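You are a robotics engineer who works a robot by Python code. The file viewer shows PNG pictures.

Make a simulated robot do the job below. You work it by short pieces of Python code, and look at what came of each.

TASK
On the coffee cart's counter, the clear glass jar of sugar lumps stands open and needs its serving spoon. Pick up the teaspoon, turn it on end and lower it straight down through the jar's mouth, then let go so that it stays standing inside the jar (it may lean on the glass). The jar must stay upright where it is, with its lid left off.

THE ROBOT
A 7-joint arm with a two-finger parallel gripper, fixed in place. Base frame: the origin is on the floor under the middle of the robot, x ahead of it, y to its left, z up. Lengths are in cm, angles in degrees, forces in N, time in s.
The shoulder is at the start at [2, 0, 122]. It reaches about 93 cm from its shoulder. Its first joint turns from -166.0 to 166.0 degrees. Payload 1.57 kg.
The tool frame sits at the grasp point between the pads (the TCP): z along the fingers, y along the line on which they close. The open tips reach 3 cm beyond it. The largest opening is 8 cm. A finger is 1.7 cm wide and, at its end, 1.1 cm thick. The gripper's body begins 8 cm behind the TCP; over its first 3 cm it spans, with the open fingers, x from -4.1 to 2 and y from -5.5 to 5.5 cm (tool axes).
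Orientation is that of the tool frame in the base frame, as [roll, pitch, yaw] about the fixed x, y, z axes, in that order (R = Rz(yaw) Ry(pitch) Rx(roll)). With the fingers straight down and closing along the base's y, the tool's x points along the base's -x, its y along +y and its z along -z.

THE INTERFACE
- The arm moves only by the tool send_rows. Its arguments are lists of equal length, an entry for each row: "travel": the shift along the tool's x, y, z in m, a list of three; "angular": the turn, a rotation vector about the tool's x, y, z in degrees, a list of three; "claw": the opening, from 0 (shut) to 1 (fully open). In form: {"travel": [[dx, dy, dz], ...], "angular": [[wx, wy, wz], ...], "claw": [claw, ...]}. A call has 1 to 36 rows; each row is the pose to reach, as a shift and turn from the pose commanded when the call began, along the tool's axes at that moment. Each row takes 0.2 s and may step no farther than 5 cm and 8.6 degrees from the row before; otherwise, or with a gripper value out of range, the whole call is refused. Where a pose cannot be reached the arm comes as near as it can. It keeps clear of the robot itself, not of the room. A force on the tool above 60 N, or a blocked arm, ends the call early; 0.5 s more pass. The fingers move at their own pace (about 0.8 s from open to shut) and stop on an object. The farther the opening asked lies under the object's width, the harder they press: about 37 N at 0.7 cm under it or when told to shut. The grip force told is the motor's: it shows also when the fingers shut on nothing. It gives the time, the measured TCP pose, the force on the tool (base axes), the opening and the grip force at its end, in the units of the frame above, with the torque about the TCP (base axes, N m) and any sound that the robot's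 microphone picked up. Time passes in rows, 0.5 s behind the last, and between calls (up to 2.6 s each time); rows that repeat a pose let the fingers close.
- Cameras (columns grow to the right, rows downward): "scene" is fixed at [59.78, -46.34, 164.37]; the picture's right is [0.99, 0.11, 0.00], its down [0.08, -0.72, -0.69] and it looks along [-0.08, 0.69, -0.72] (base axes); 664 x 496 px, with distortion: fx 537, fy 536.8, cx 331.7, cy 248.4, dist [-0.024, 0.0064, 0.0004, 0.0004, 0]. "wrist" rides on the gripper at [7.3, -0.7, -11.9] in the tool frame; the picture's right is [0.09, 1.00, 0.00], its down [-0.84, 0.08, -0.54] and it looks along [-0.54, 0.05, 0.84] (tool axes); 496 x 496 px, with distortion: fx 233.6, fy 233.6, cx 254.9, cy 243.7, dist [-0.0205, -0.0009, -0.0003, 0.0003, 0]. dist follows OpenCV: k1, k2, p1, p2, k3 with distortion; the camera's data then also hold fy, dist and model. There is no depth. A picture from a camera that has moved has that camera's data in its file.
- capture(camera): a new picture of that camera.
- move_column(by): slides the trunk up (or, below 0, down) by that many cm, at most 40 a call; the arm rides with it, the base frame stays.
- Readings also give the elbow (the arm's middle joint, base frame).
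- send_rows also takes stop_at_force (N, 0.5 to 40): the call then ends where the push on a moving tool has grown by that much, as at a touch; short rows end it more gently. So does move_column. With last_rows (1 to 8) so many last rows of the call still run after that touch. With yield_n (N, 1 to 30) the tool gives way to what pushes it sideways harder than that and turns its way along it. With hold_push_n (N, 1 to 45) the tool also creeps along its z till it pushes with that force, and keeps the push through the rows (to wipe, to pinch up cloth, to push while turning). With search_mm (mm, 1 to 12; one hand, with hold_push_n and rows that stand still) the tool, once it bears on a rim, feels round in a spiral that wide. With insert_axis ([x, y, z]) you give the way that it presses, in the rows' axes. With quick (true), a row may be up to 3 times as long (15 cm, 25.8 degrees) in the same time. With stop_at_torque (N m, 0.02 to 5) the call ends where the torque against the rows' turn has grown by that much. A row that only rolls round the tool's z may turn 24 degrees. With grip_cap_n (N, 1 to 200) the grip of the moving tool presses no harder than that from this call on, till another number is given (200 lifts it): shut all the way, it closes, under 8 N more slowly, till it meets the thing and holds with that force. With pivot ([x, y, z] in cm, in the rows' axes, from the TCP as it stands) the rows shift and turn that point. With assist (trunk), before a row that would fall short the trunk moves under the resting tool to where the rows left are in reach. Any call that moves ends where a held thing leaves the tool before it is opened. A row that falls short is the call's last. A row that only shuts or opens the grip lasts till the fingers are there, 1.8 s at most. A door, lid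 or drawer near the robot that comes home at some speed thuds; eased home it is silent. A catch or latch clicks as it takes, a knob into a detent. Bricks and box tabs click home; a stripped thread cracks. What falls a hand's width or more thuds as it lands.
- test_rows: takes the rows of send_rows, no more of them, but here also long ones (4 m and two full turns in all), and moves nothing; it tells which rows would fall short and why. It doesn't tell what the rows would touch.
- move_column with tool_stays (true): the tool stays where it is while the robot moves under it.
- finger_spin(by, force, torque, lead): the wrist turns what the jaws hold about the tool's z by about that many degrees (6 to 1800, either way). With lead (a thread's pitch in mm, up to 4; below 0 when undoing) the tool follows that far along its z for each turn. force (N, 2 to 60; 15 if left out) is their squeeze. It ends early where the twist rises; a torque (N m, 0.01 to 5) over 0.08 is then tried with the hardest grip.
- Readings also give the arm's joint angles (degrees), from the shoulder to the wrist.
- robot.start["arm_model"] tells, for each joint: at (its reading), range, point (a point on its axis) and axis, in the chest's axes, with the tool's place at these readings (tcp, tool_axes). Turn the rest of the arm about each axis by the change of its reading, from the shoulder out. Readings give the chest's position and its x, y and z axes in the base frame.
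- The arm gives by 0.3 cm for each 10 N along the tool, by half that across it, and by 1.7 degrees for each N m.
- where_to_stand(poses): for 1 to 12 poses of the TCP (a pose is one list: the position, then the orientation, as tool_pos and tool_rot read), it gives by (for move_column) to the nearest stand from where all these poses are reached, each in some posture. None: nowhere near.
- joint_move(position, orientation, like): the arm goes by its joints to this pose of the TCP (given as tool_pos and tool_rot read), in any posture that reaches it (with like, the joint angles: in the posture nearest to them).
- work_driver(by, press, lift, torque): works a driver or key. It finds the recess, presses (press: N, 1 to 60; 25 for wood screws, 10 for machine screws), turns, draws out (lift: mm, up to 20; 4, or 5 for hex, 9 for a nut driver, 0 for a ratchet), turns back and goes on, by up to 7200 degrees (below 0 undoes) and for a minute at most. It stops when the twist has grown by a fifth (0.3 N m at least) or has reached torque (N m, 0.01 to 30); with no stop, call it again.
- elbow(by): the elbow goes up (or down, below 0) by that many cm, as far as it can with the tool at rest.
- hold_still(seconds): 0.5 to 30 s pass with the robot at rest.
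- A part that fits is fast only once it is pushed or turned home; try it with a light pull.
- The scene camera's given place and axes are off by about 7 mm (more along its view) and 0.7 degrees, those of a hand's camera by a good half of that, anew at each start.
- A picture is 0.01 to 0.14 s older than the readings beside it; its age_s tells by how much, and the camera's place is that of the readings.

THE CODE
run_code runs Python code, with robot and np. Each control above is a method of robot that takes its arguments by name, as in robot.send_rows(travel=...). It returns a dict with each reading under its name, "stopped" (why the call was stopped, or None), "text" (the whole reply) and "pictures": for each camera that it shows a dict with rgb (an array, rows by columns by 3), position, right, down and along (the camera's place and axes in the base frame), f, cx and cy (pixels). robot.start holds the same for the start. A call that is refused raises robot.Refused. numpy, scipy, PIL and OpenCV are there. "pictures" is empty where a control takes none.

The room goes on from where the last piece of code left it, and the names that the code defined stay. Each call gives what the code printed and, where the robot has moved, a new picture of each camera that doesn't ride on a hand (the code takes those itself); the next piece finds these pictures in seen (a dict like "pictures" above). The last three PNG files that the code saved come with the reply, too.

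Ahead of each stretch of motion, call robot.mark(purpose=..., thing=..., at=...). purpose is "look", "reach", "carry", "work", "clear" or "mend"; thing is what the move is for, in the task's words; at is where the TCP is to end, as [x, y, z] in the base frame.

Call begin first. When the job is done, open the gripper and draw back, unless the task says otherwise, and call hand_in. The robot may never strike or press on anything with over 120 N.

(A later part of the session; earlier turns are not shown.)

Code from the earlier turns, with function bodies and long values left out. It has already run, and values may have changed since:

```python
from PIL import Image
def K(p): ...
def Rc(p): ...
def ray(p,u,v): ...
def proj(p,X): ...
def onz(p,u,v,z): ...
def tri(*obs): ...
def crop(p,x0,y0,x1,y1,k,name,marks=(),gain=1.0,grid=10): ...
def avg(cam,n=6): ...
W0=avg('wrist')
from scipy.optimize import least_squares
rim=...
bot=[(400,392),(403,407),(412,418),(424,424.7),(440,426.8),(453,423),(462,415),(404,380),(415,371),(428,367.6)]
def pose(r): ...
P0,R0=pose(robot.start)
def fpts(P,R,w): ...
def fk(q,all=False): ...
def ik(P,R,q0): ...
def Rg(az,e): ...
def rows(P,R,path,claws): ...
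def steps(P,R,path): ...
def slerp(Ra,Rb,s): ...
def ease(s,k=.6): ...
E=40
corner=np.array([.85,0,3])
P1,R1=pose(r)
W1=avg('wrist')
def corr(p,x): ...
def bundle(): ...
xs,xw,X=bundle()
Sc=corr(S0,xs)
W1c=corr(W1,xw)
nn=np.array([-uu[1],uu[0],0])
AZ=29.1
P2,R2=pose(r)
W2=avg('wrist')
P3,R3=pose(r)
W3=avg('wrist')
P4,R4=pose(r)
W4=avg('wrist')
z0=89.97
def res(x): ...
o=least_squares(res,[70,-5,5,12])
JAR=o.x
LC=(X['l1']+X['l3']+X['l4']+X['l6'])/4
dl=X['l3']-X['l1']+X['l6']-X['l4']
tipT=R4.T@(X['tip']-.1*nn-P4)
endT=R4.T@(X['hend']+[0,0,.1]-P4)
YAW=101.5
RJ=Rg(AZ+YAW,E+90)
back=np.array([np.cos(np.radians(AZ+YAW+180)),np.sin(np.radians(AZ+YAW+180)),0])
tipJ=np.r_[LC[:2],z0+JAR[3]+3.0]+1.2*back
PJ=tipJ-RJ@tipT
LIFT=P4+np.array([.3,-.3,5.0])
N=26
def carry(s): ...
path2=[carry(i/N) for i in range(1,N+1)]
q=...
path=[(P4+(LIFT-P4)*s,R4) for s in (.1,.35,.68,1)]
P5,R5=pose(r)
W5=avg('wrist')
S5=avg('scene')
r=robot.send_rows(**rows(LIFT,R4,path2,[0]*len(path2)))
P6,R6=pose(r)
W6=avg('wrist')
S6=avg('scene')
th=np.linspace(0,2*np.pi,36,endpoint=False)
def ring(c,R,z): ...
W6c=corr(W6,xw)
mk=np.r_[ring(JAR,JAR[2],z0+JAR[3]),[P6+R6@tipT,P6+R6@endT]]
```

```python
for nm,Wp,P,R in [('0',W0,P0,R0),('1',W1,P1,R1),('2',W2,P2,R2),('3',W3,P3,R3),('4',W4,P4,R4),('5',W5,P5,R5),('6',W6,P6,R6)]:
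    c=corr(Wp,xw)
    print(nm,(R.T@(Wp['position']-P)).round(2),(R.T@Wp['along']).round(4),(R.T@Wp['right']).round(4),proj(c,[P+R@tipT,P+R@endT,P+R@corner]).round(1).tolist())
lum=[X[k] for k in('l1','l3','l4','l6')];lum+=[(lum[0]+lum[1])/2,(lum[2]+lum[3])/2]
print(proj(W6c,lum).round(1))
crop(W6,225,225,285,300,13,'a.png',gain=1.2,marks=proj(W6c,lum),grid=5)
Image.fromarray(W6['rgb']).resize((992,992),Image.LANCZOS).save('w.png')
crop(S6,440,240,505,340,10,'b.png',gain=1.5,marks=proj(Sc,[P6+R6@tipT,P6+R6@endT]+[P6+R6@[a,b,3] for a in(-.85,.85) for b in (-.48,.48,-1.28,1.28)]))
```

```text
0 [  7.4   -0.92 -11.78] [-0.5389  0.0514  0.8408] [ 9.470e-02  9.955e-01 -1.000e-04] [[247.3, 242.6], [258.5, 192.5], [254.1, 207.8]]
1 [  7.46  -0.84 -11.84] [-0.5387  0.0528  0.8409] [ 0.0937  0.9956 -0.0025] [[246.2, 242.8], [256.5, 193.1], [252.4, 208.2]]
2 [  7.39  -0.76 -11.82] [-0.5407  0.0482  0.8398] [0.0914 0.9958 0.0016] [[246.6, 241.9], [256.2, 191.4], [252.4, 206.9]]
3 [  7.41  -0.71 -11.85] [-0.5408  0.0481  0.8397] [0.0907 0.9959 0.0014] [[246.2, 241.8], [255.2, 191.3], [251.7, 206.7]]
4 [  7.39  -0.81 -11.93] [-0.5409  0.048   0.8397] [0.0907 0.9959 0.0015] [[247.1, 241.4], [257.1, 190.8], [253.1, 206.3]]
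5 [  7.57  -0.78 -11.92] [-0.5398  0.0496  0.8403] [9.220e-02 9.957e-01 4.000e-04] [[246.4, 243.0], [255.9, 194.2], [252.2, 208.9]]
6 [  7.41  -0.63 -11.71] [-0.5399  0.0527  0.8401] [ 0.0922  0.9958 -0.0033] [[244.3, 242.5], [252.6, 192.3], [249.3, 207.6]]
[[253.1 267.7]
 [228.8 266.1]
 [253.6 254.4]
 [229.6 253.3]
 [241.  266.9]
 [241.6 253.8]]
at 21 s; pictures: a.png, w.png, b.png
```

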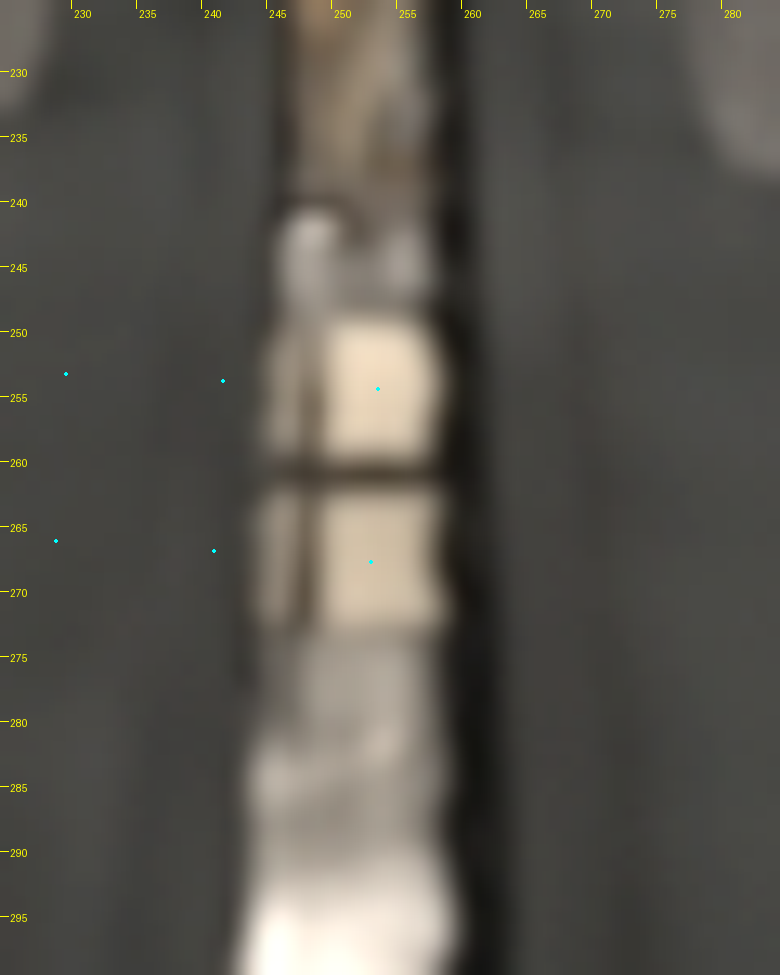

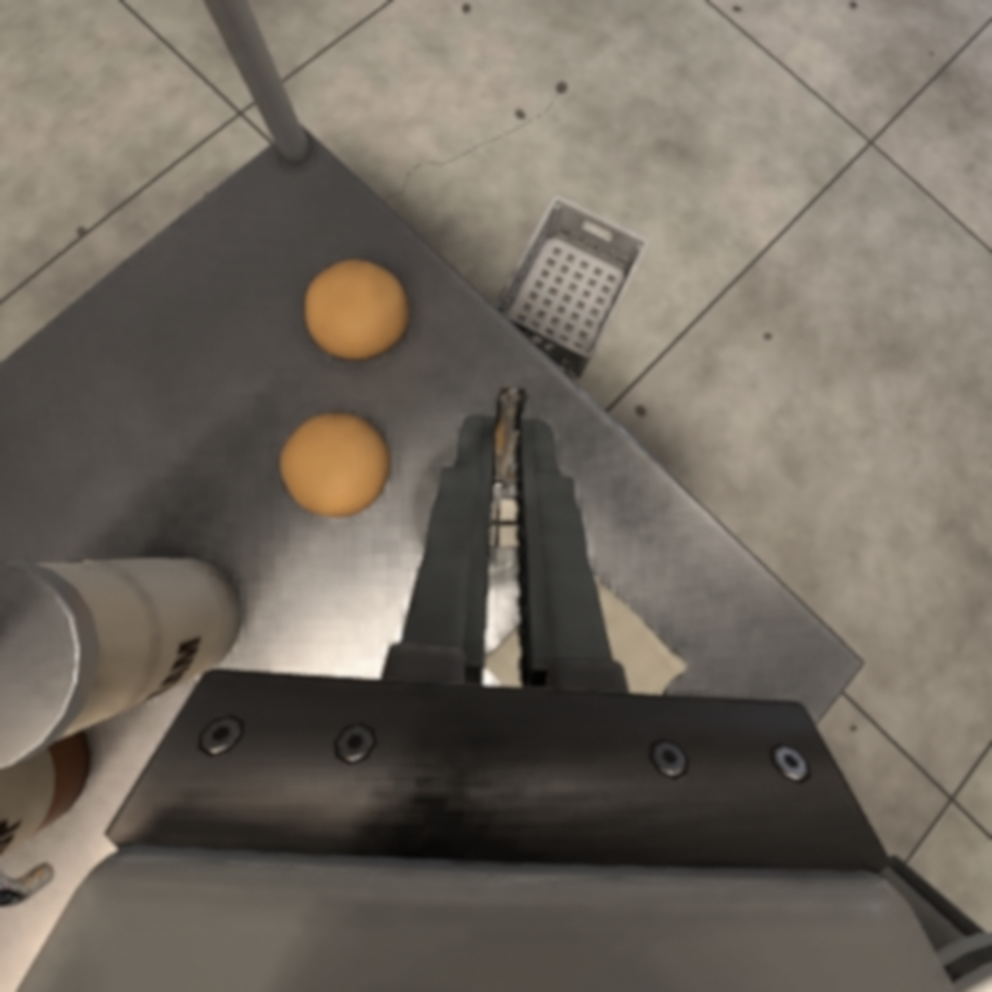

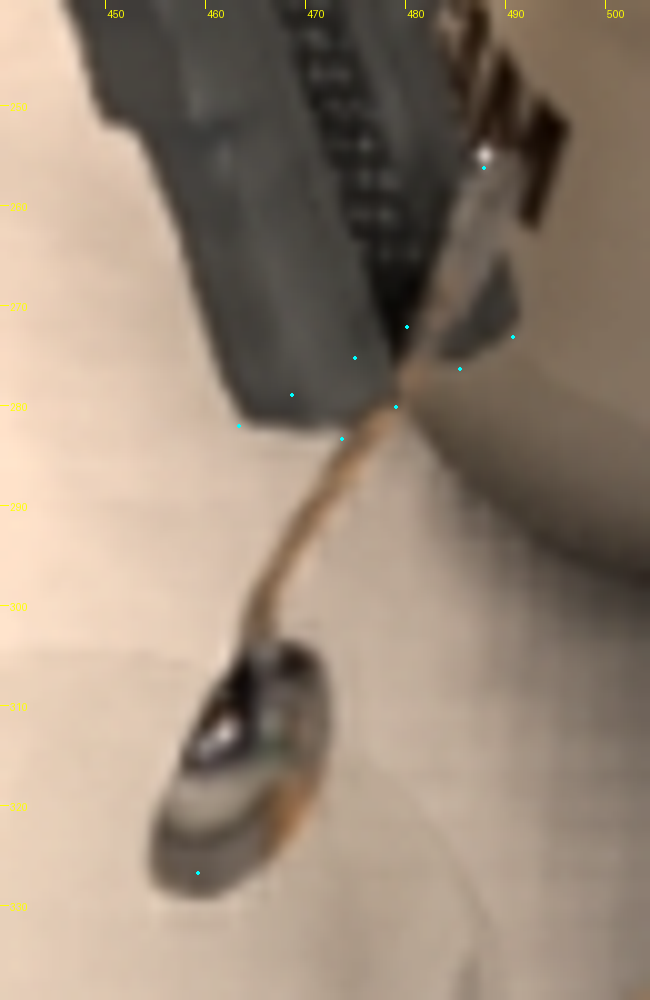

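```python
tip6=P6+R6@tipT+[-.1,-.1,0]
tgt=np.r_[LC[:2],92.75]+1.3*back
D=tgt+[0,0,1.4]-tip6;print(D)
robot.mark(purpose='carry',thing='teaspoon',at=(P6+D-[0,0,1.4]).round(1).tolist())
N=12
path=[(P6+np.r_[D[:2]*min(1,i/3),D[2]*ease(i/N,.8)],R6) for i in range(1,N+1)]
r=robot.send_rows(**rows(P6,R6,path,[0]*N))
print(r['text']);P7,R7=pose(r)
W7=avg('wrist');S7=avg('scene');W7c=corr(W7,xw)
mk=np.r_[ring(JAR,JAR[2],z0+JAR[3]),[P7+R7@tipT,P7+R7@endT]]
crop(W7,150,140,350,340,5,'a.png',gain=1.4,marks=proj(W7c,np.r_[mk,lum]))
crop(S7,380,270,510,440,6,'b.png',gain=1.3,marks=proj(Sc,mk))
print(P7+R7@tipT,tgt)
```

```text
[  0.455332     0.05287347 -15.64274695]
t: 23.3
tool_pos: [71.04, -5.95, 106.11]
tool_rot: [-179.7, -40.1, -49.9]
ft_force: [-0.1, 0.3, -0.3]
torque: [-0.05, -0.03, 0.06]
gripper_width: 0.71
gripper_force: 31.7
joint angles: [-38.4, 74.4, -69.4, 74.5, -130.9, -38.3, 30.7]
elbow: [31.16, 19.28, 130.97]
joints allow a turn about the tool's z of: [150.0, -220.0]
trunk travel left (down, up): [-40.2, 7.8]
chest position: [0.06, 0.0, 122.26]
chest axes: [[1.0, 0.0, -0.0001], [0.0, 1.0, 0.0], [0.0001, 0.0, 1.0]]
[72.13079951 -7.04305985 93.98004291] [71.98363186 -7.0625166  92.75      ]
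at 23 s; pictures: scene, a.png, b.png
```

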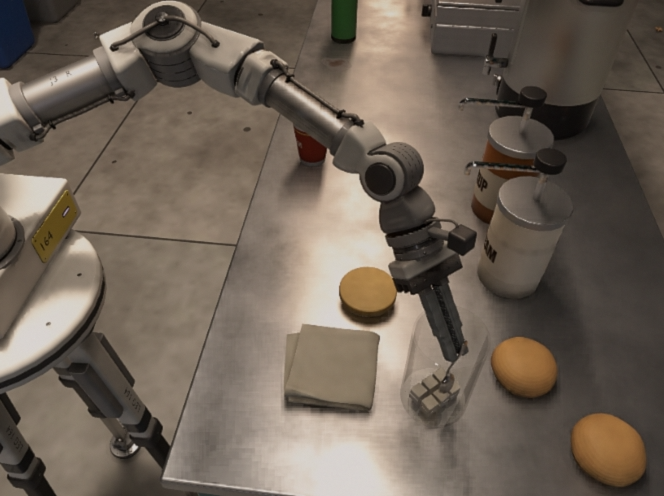

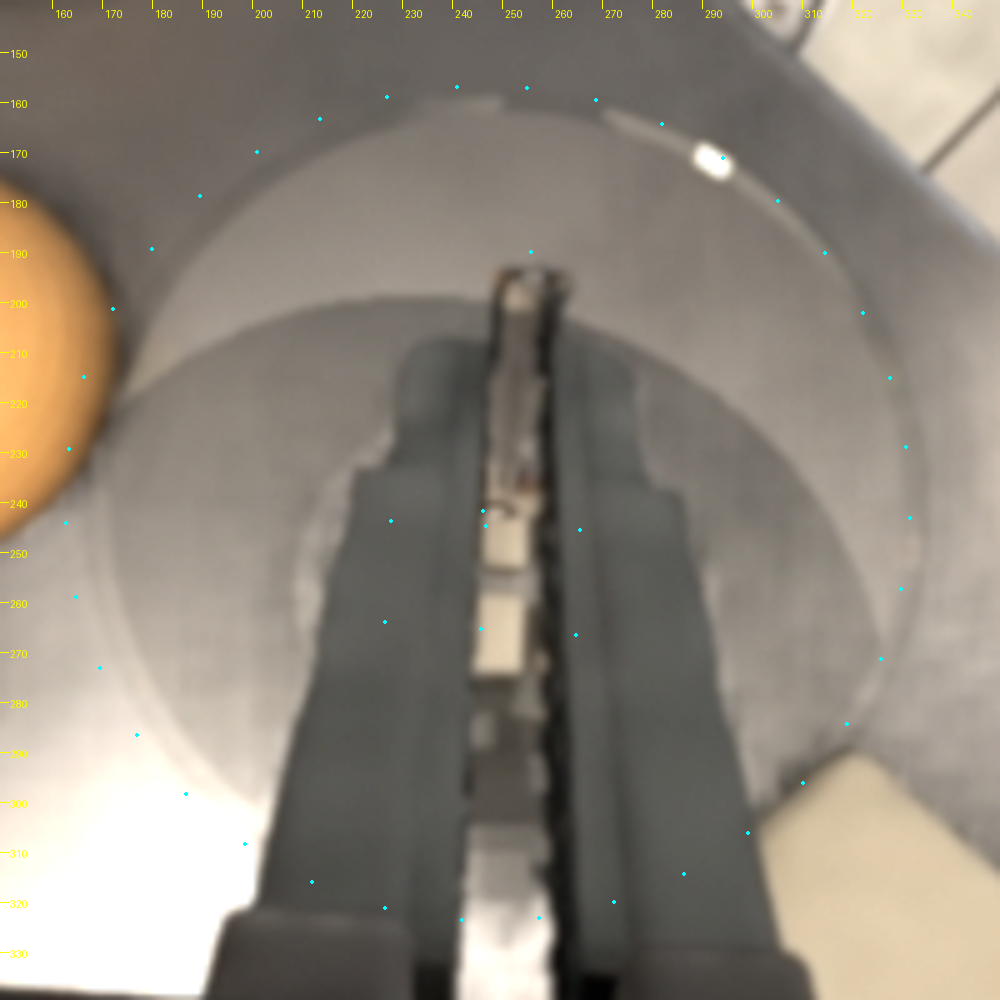

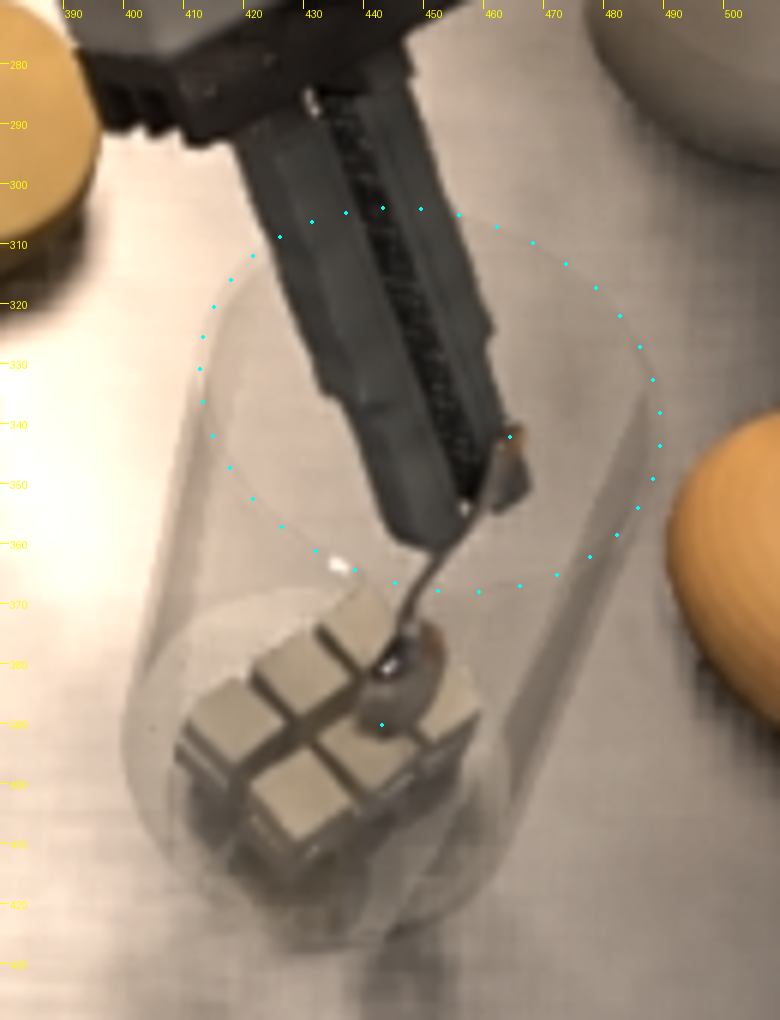

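```python
dz=[.3,.55,.72,.86,1.0,1.12,1.24,1.36,1.48,1.6,1.72]
path=[(P7-[0,0,z],R7) for z in dz]
r=robot.send_rows(**rows(P7,R7,path,[0]*len(path)),stop_at_force=2)
print(r['text']);P8,R8=pose(r)
W8=avg('wrist');S8=avg('scene');W8c=corr(W8,xw)
mk=np.r_[ring(JAR,JAR[2],z0+JAR[3]),[P8+R8@tipT,P8+R8@endT]]
crop(W8,150,140,350,340,5,'a.png',gain=1.4,marks=proj(W8c,np.r_[mk,lum]))
crop(S8,390,295,500,435,8,'b.png',gain=1.4,marks=proj(Sc,mk))
print(P8+R8@tipT,tgt)
```

```text
t: 25.4
tool_pos: [70.88, -5.83, 105.07]
tool_rot: [-179.8, -40.2, -49.8]
ft_force: [0.2, -0.7, 1.2]
torque: [0.01, 0.0, 0.01]
gripper_width: 0.71
gripper_force: 32.1
joint angles: [-38.3, 75.2, -68.8, 74.9, -130.3, -37.2, 30.6]
elbow: [31.26, 19.14, 130.43]
joints allow a turn about the tool's z of: [150.0, -220.0]
trunk travel left (down, up): [-40.3, 7.7]
chest position: [0.04, 0.0, 122.26]
chest axes: [[1.0, 0.0, 0.0001], [0.0, 1.0, 0.0], [-0.0001, 0.0, 1.0]]
stopped in row 8: the force on the tool changed by as much as was asked; the commanded pose now lies on the row's line, as far along as the tool got
[71.97276687 -6.94899633 92.94258518] [71.98363186 -7.0625166  92.75      ]
at 25 s; pictures: scene, a.png, b.png
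```

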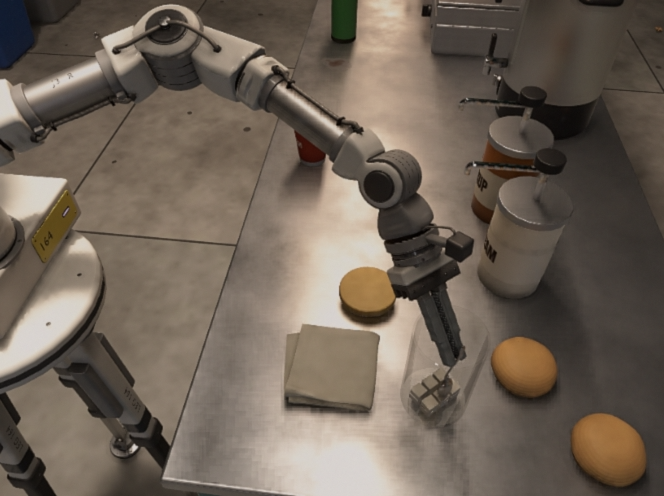

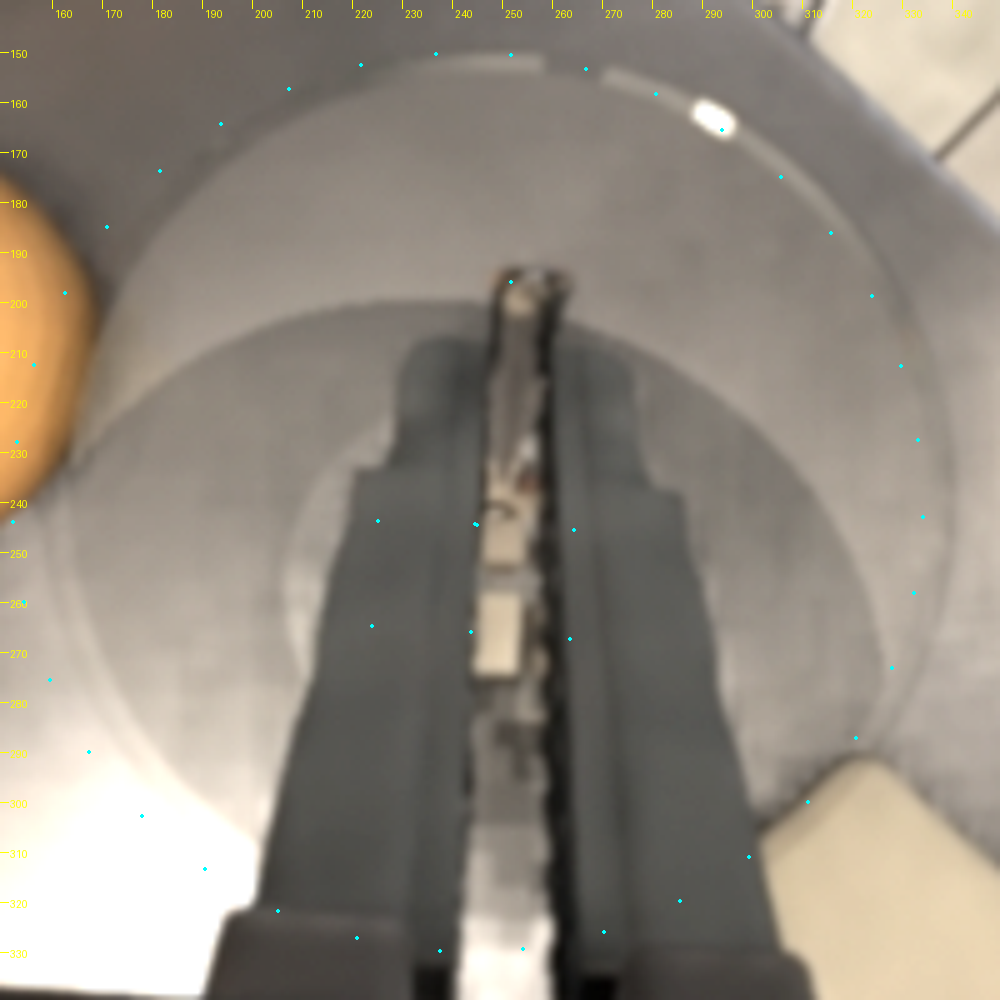

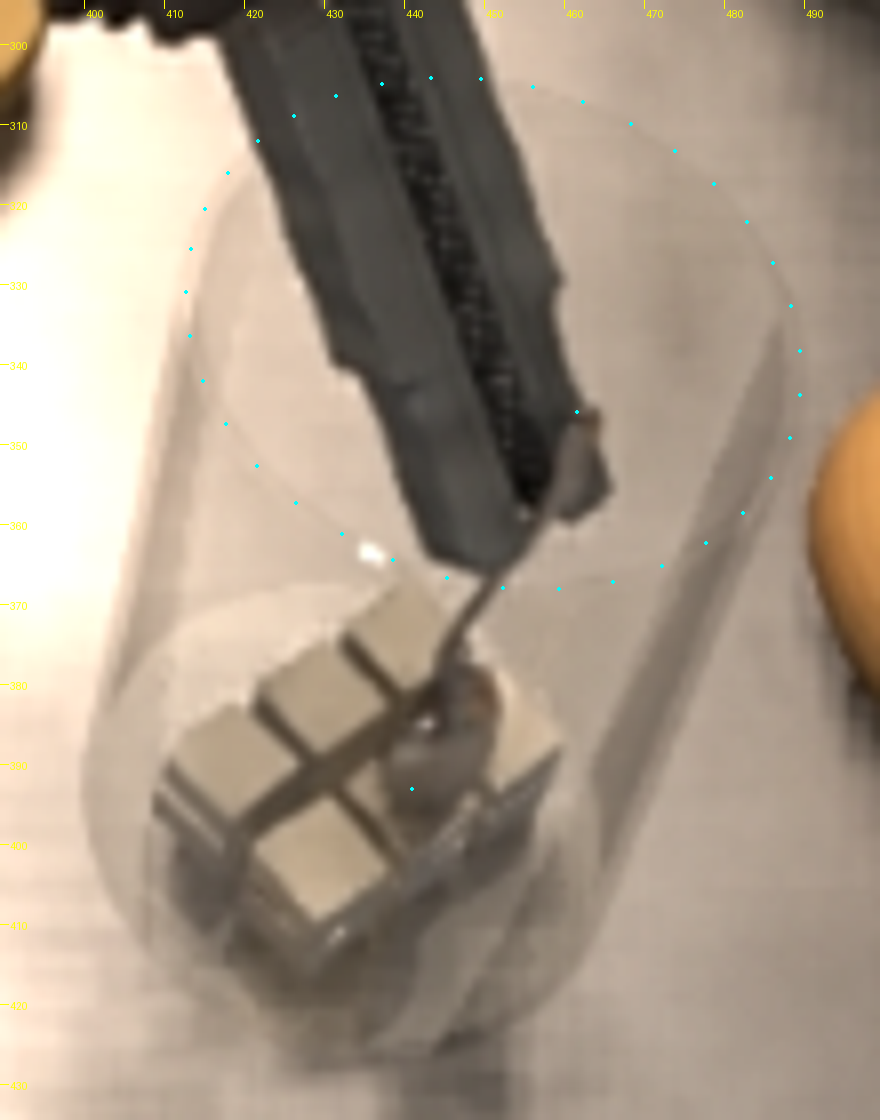

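```python
OUT=P8+np.array([0,0,17])-9*back
robot.mark(purpose='clear',thing='teaspoon',at=OUT.round(1).tolist())
r=robot.send_rows(**rows(P8,R8,[(P8,R8)]*3,[.13,.18,.21]))
print(r['text']);P9,R9=pose(r)
W9=avg('wrist',3);S9=avg('scene',3);W9c=corr(W9,xw)
mk=ring(JAR,JAR[2],z0+JAR[3])
crop(W9,150,140,350,340,5,'a.png',gain=1.4)
crop(S9,390,295,500,435,8,'b.png',gain=1.4,marks=proj(Sc,mk))
```

```text
t: 26.2
tool_pos: [70.87, -5.82, 105.04]
tool_rot: [-179.8, -40.2, -49.8]
ft_force: [0.4, -0.6, 0.4]
mean force: [0.05, -0.01, 0.21]
torque: [0.01, -0.02, -0.01]
gripper_width: 1.7
gripper_force: 0.2
joint angles: [-38.4, 75.2, -68.8, 74.9, -130.3, -37.2, 30.6]
elbow: [31.26, 19.14, 130.43]
joints allow a turn about the tool's z of: [150.0, -220.0]
trunk travel left (down, up): [-40.3, 7.7]
chest position: [0.05, 0.0, 122.26]
chest axes: [[1.0, 0.0, 0.0], [0.0, 1.0, 0.0], [0.0, 0.0, 1.0]]
at 26 s; pictures: scene, a.png, b.png
```

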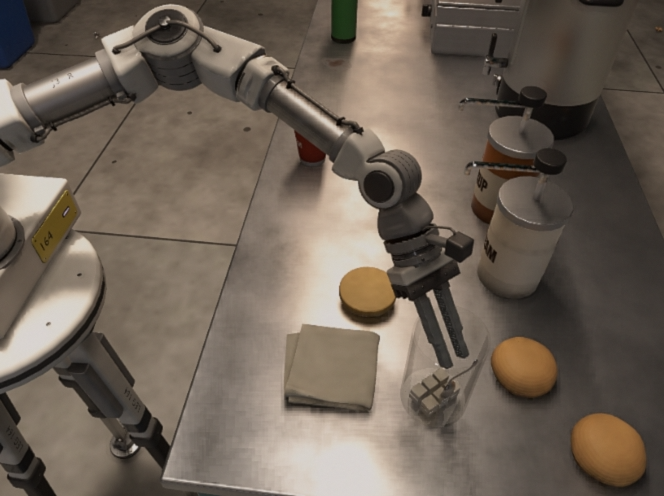

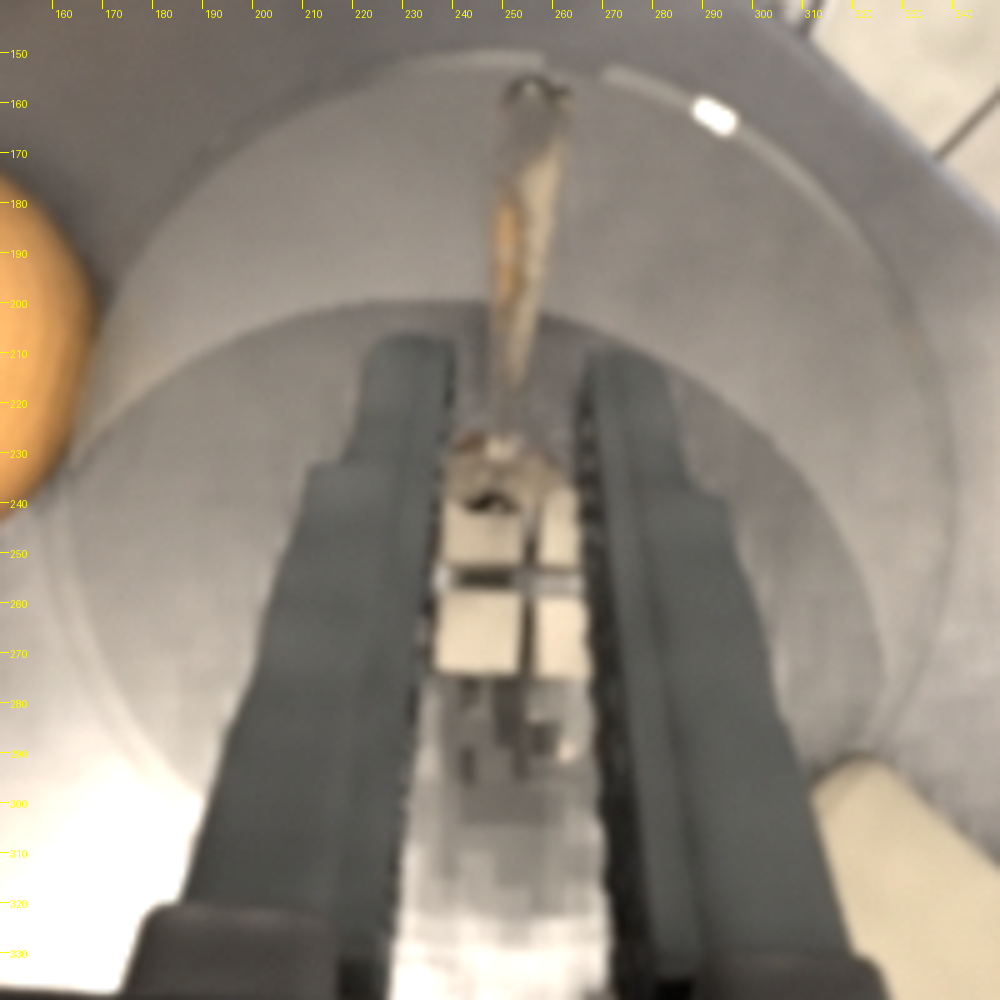

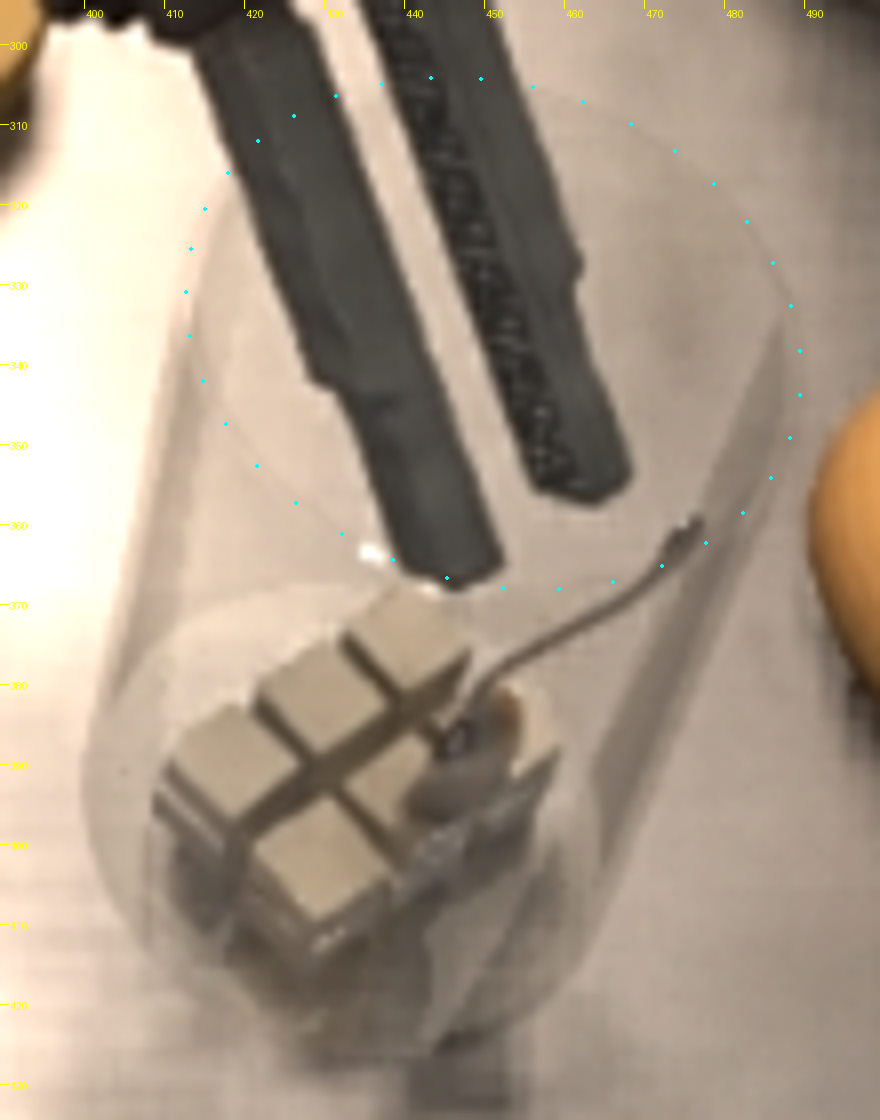

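```python
N=10;path=[];cl=[]
for i in range(1,N+1):
    s=ease(i/N,.7);path.append((P9+np.array([0,0,17*s])-back*9*s**1.6,R9));cl.append(.21+.79*np.clip((17*s-8)/8,0,1))
print(steps(P9,R9,path),np.round(cl,2))
r=robot.send_rows(**rows(P9,R9,path,cl))
print(r['text']);P10,R10=pose(r)
W10=avg('wrist',3);S10=avg('scene',3);W10c=corr(W10,xw)
crop(W10,170,100,340,270,6,'a.png',gain=1.4)
crop(S10,390,295,500,435,8,'b.png',gain=1.4,marks=proj(Sc,np.r_[ring(JAR,JAR[2],z0+JAR[3]),ring(JAR,JAR[2],z0)]))
```

```text
(np.float64(2.65), np.float64(0.0)) [0.21 0.21 0.21 0.21 0.26 0.48 0.69 0.88 1.   1.  ]
t: 28.6
tool_pos: [64.88, 0.87, 122.2]
tool_rot: [179.8, -40.3, -49.8]
ft_force: [0.6, -0.3, 0.9]
torque: [-0.01, -0.01, 0.01]
gripper_width: 8.01
gripper_force: 0.1
joint angles: [-53.9, 62.0, -83.2, 81.4, -138.7, -52.1, 31.8]
elbow: [23.65, 23.83, 138.69]
joints allow a turn about the tool's z of: [150.0, -220.0]
trunk travel left (down, up): [-40.3, 7.7]
chest position: [0.05, 0.01, 122.26]
chest axes: [[1.0, 0.0, 0.0], [0.0, 1.0, -0.0001], [0.0, 0.0001, 1.0]]
at 29 s; pictures: scene, a.png, b.png
```

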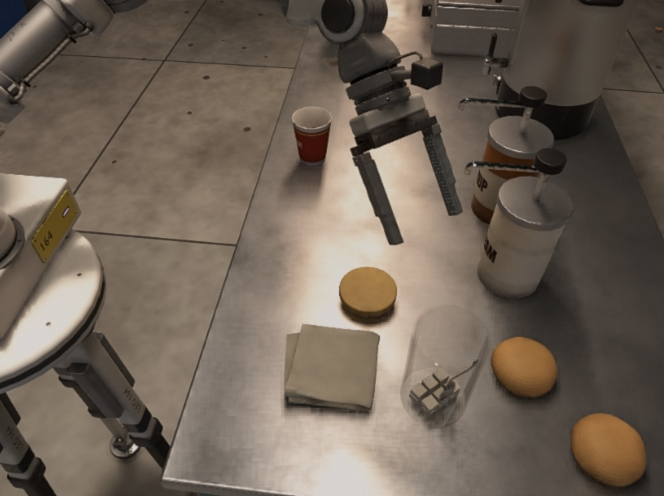

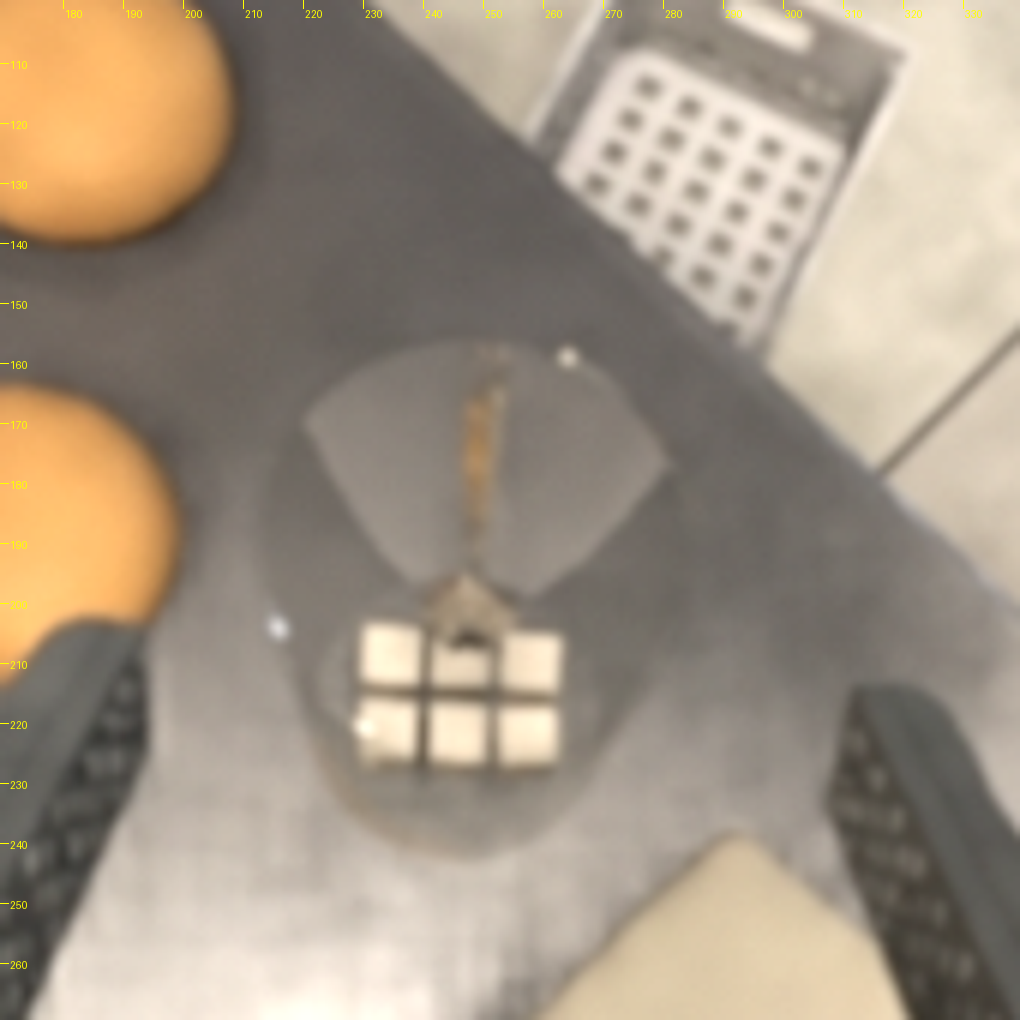

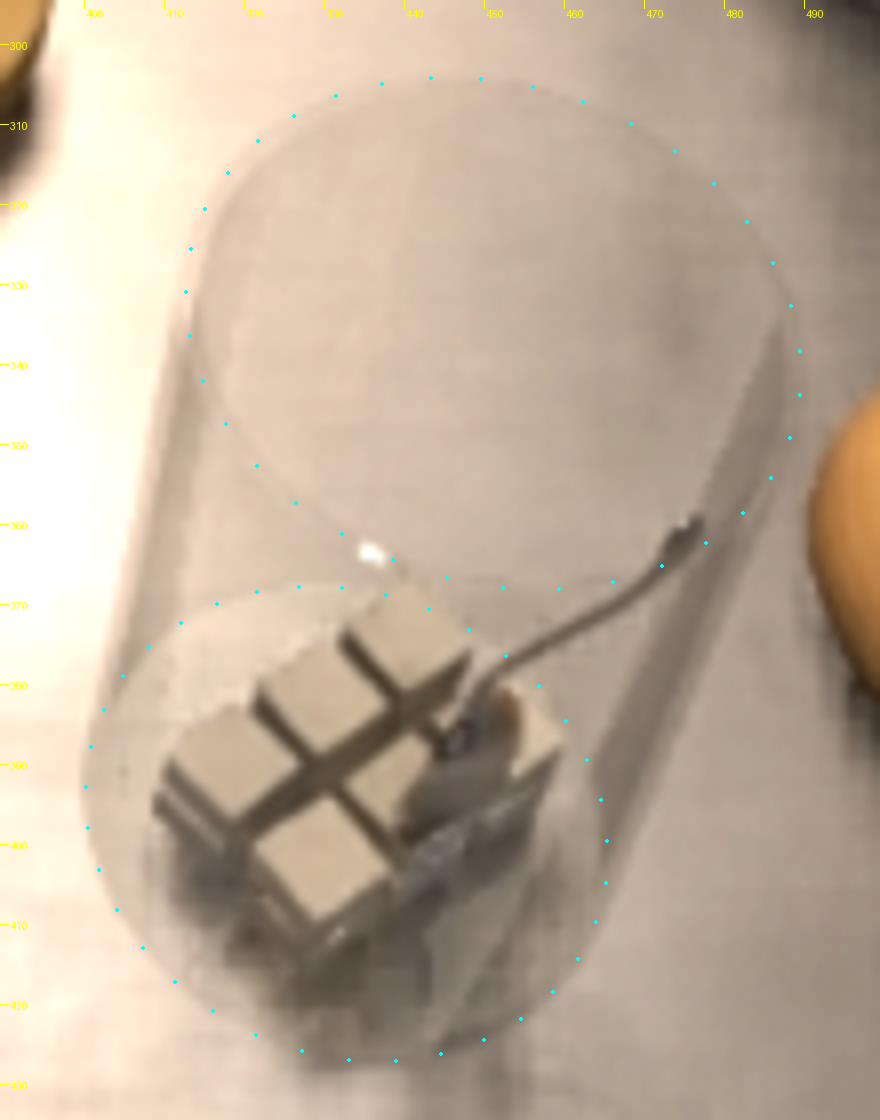

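```python
top=tri((Sc,476,359.5),(W9c,256.5,156),(W10c,251,157.5));b=tri((Sc,441.5,396),(W9c,247.5,241),(W10c,247.3,206.7))
d=top[0]-b[0];print(top,b,np.linalg.norm(d),np.degrees(np.arccos(d[2]/np.linalg.norm(d))),np.linalg.norm(top[0][:2]-JAR[:2]))
```

```text
(array([ 73.93727553,  -9.45504018, 106.59914644]), [0.2, 0.15, 0.18]) (array([72.00010128, -7.3582209 , 92.84593201]), [0.05, 0.08, 0.08]) 14.0463590352237 11.72613566371843 4.433228891487139
at 29 s; pictures: none, as the robot has not moved
```

Request:
hand_in()

```text
Handed in.
```

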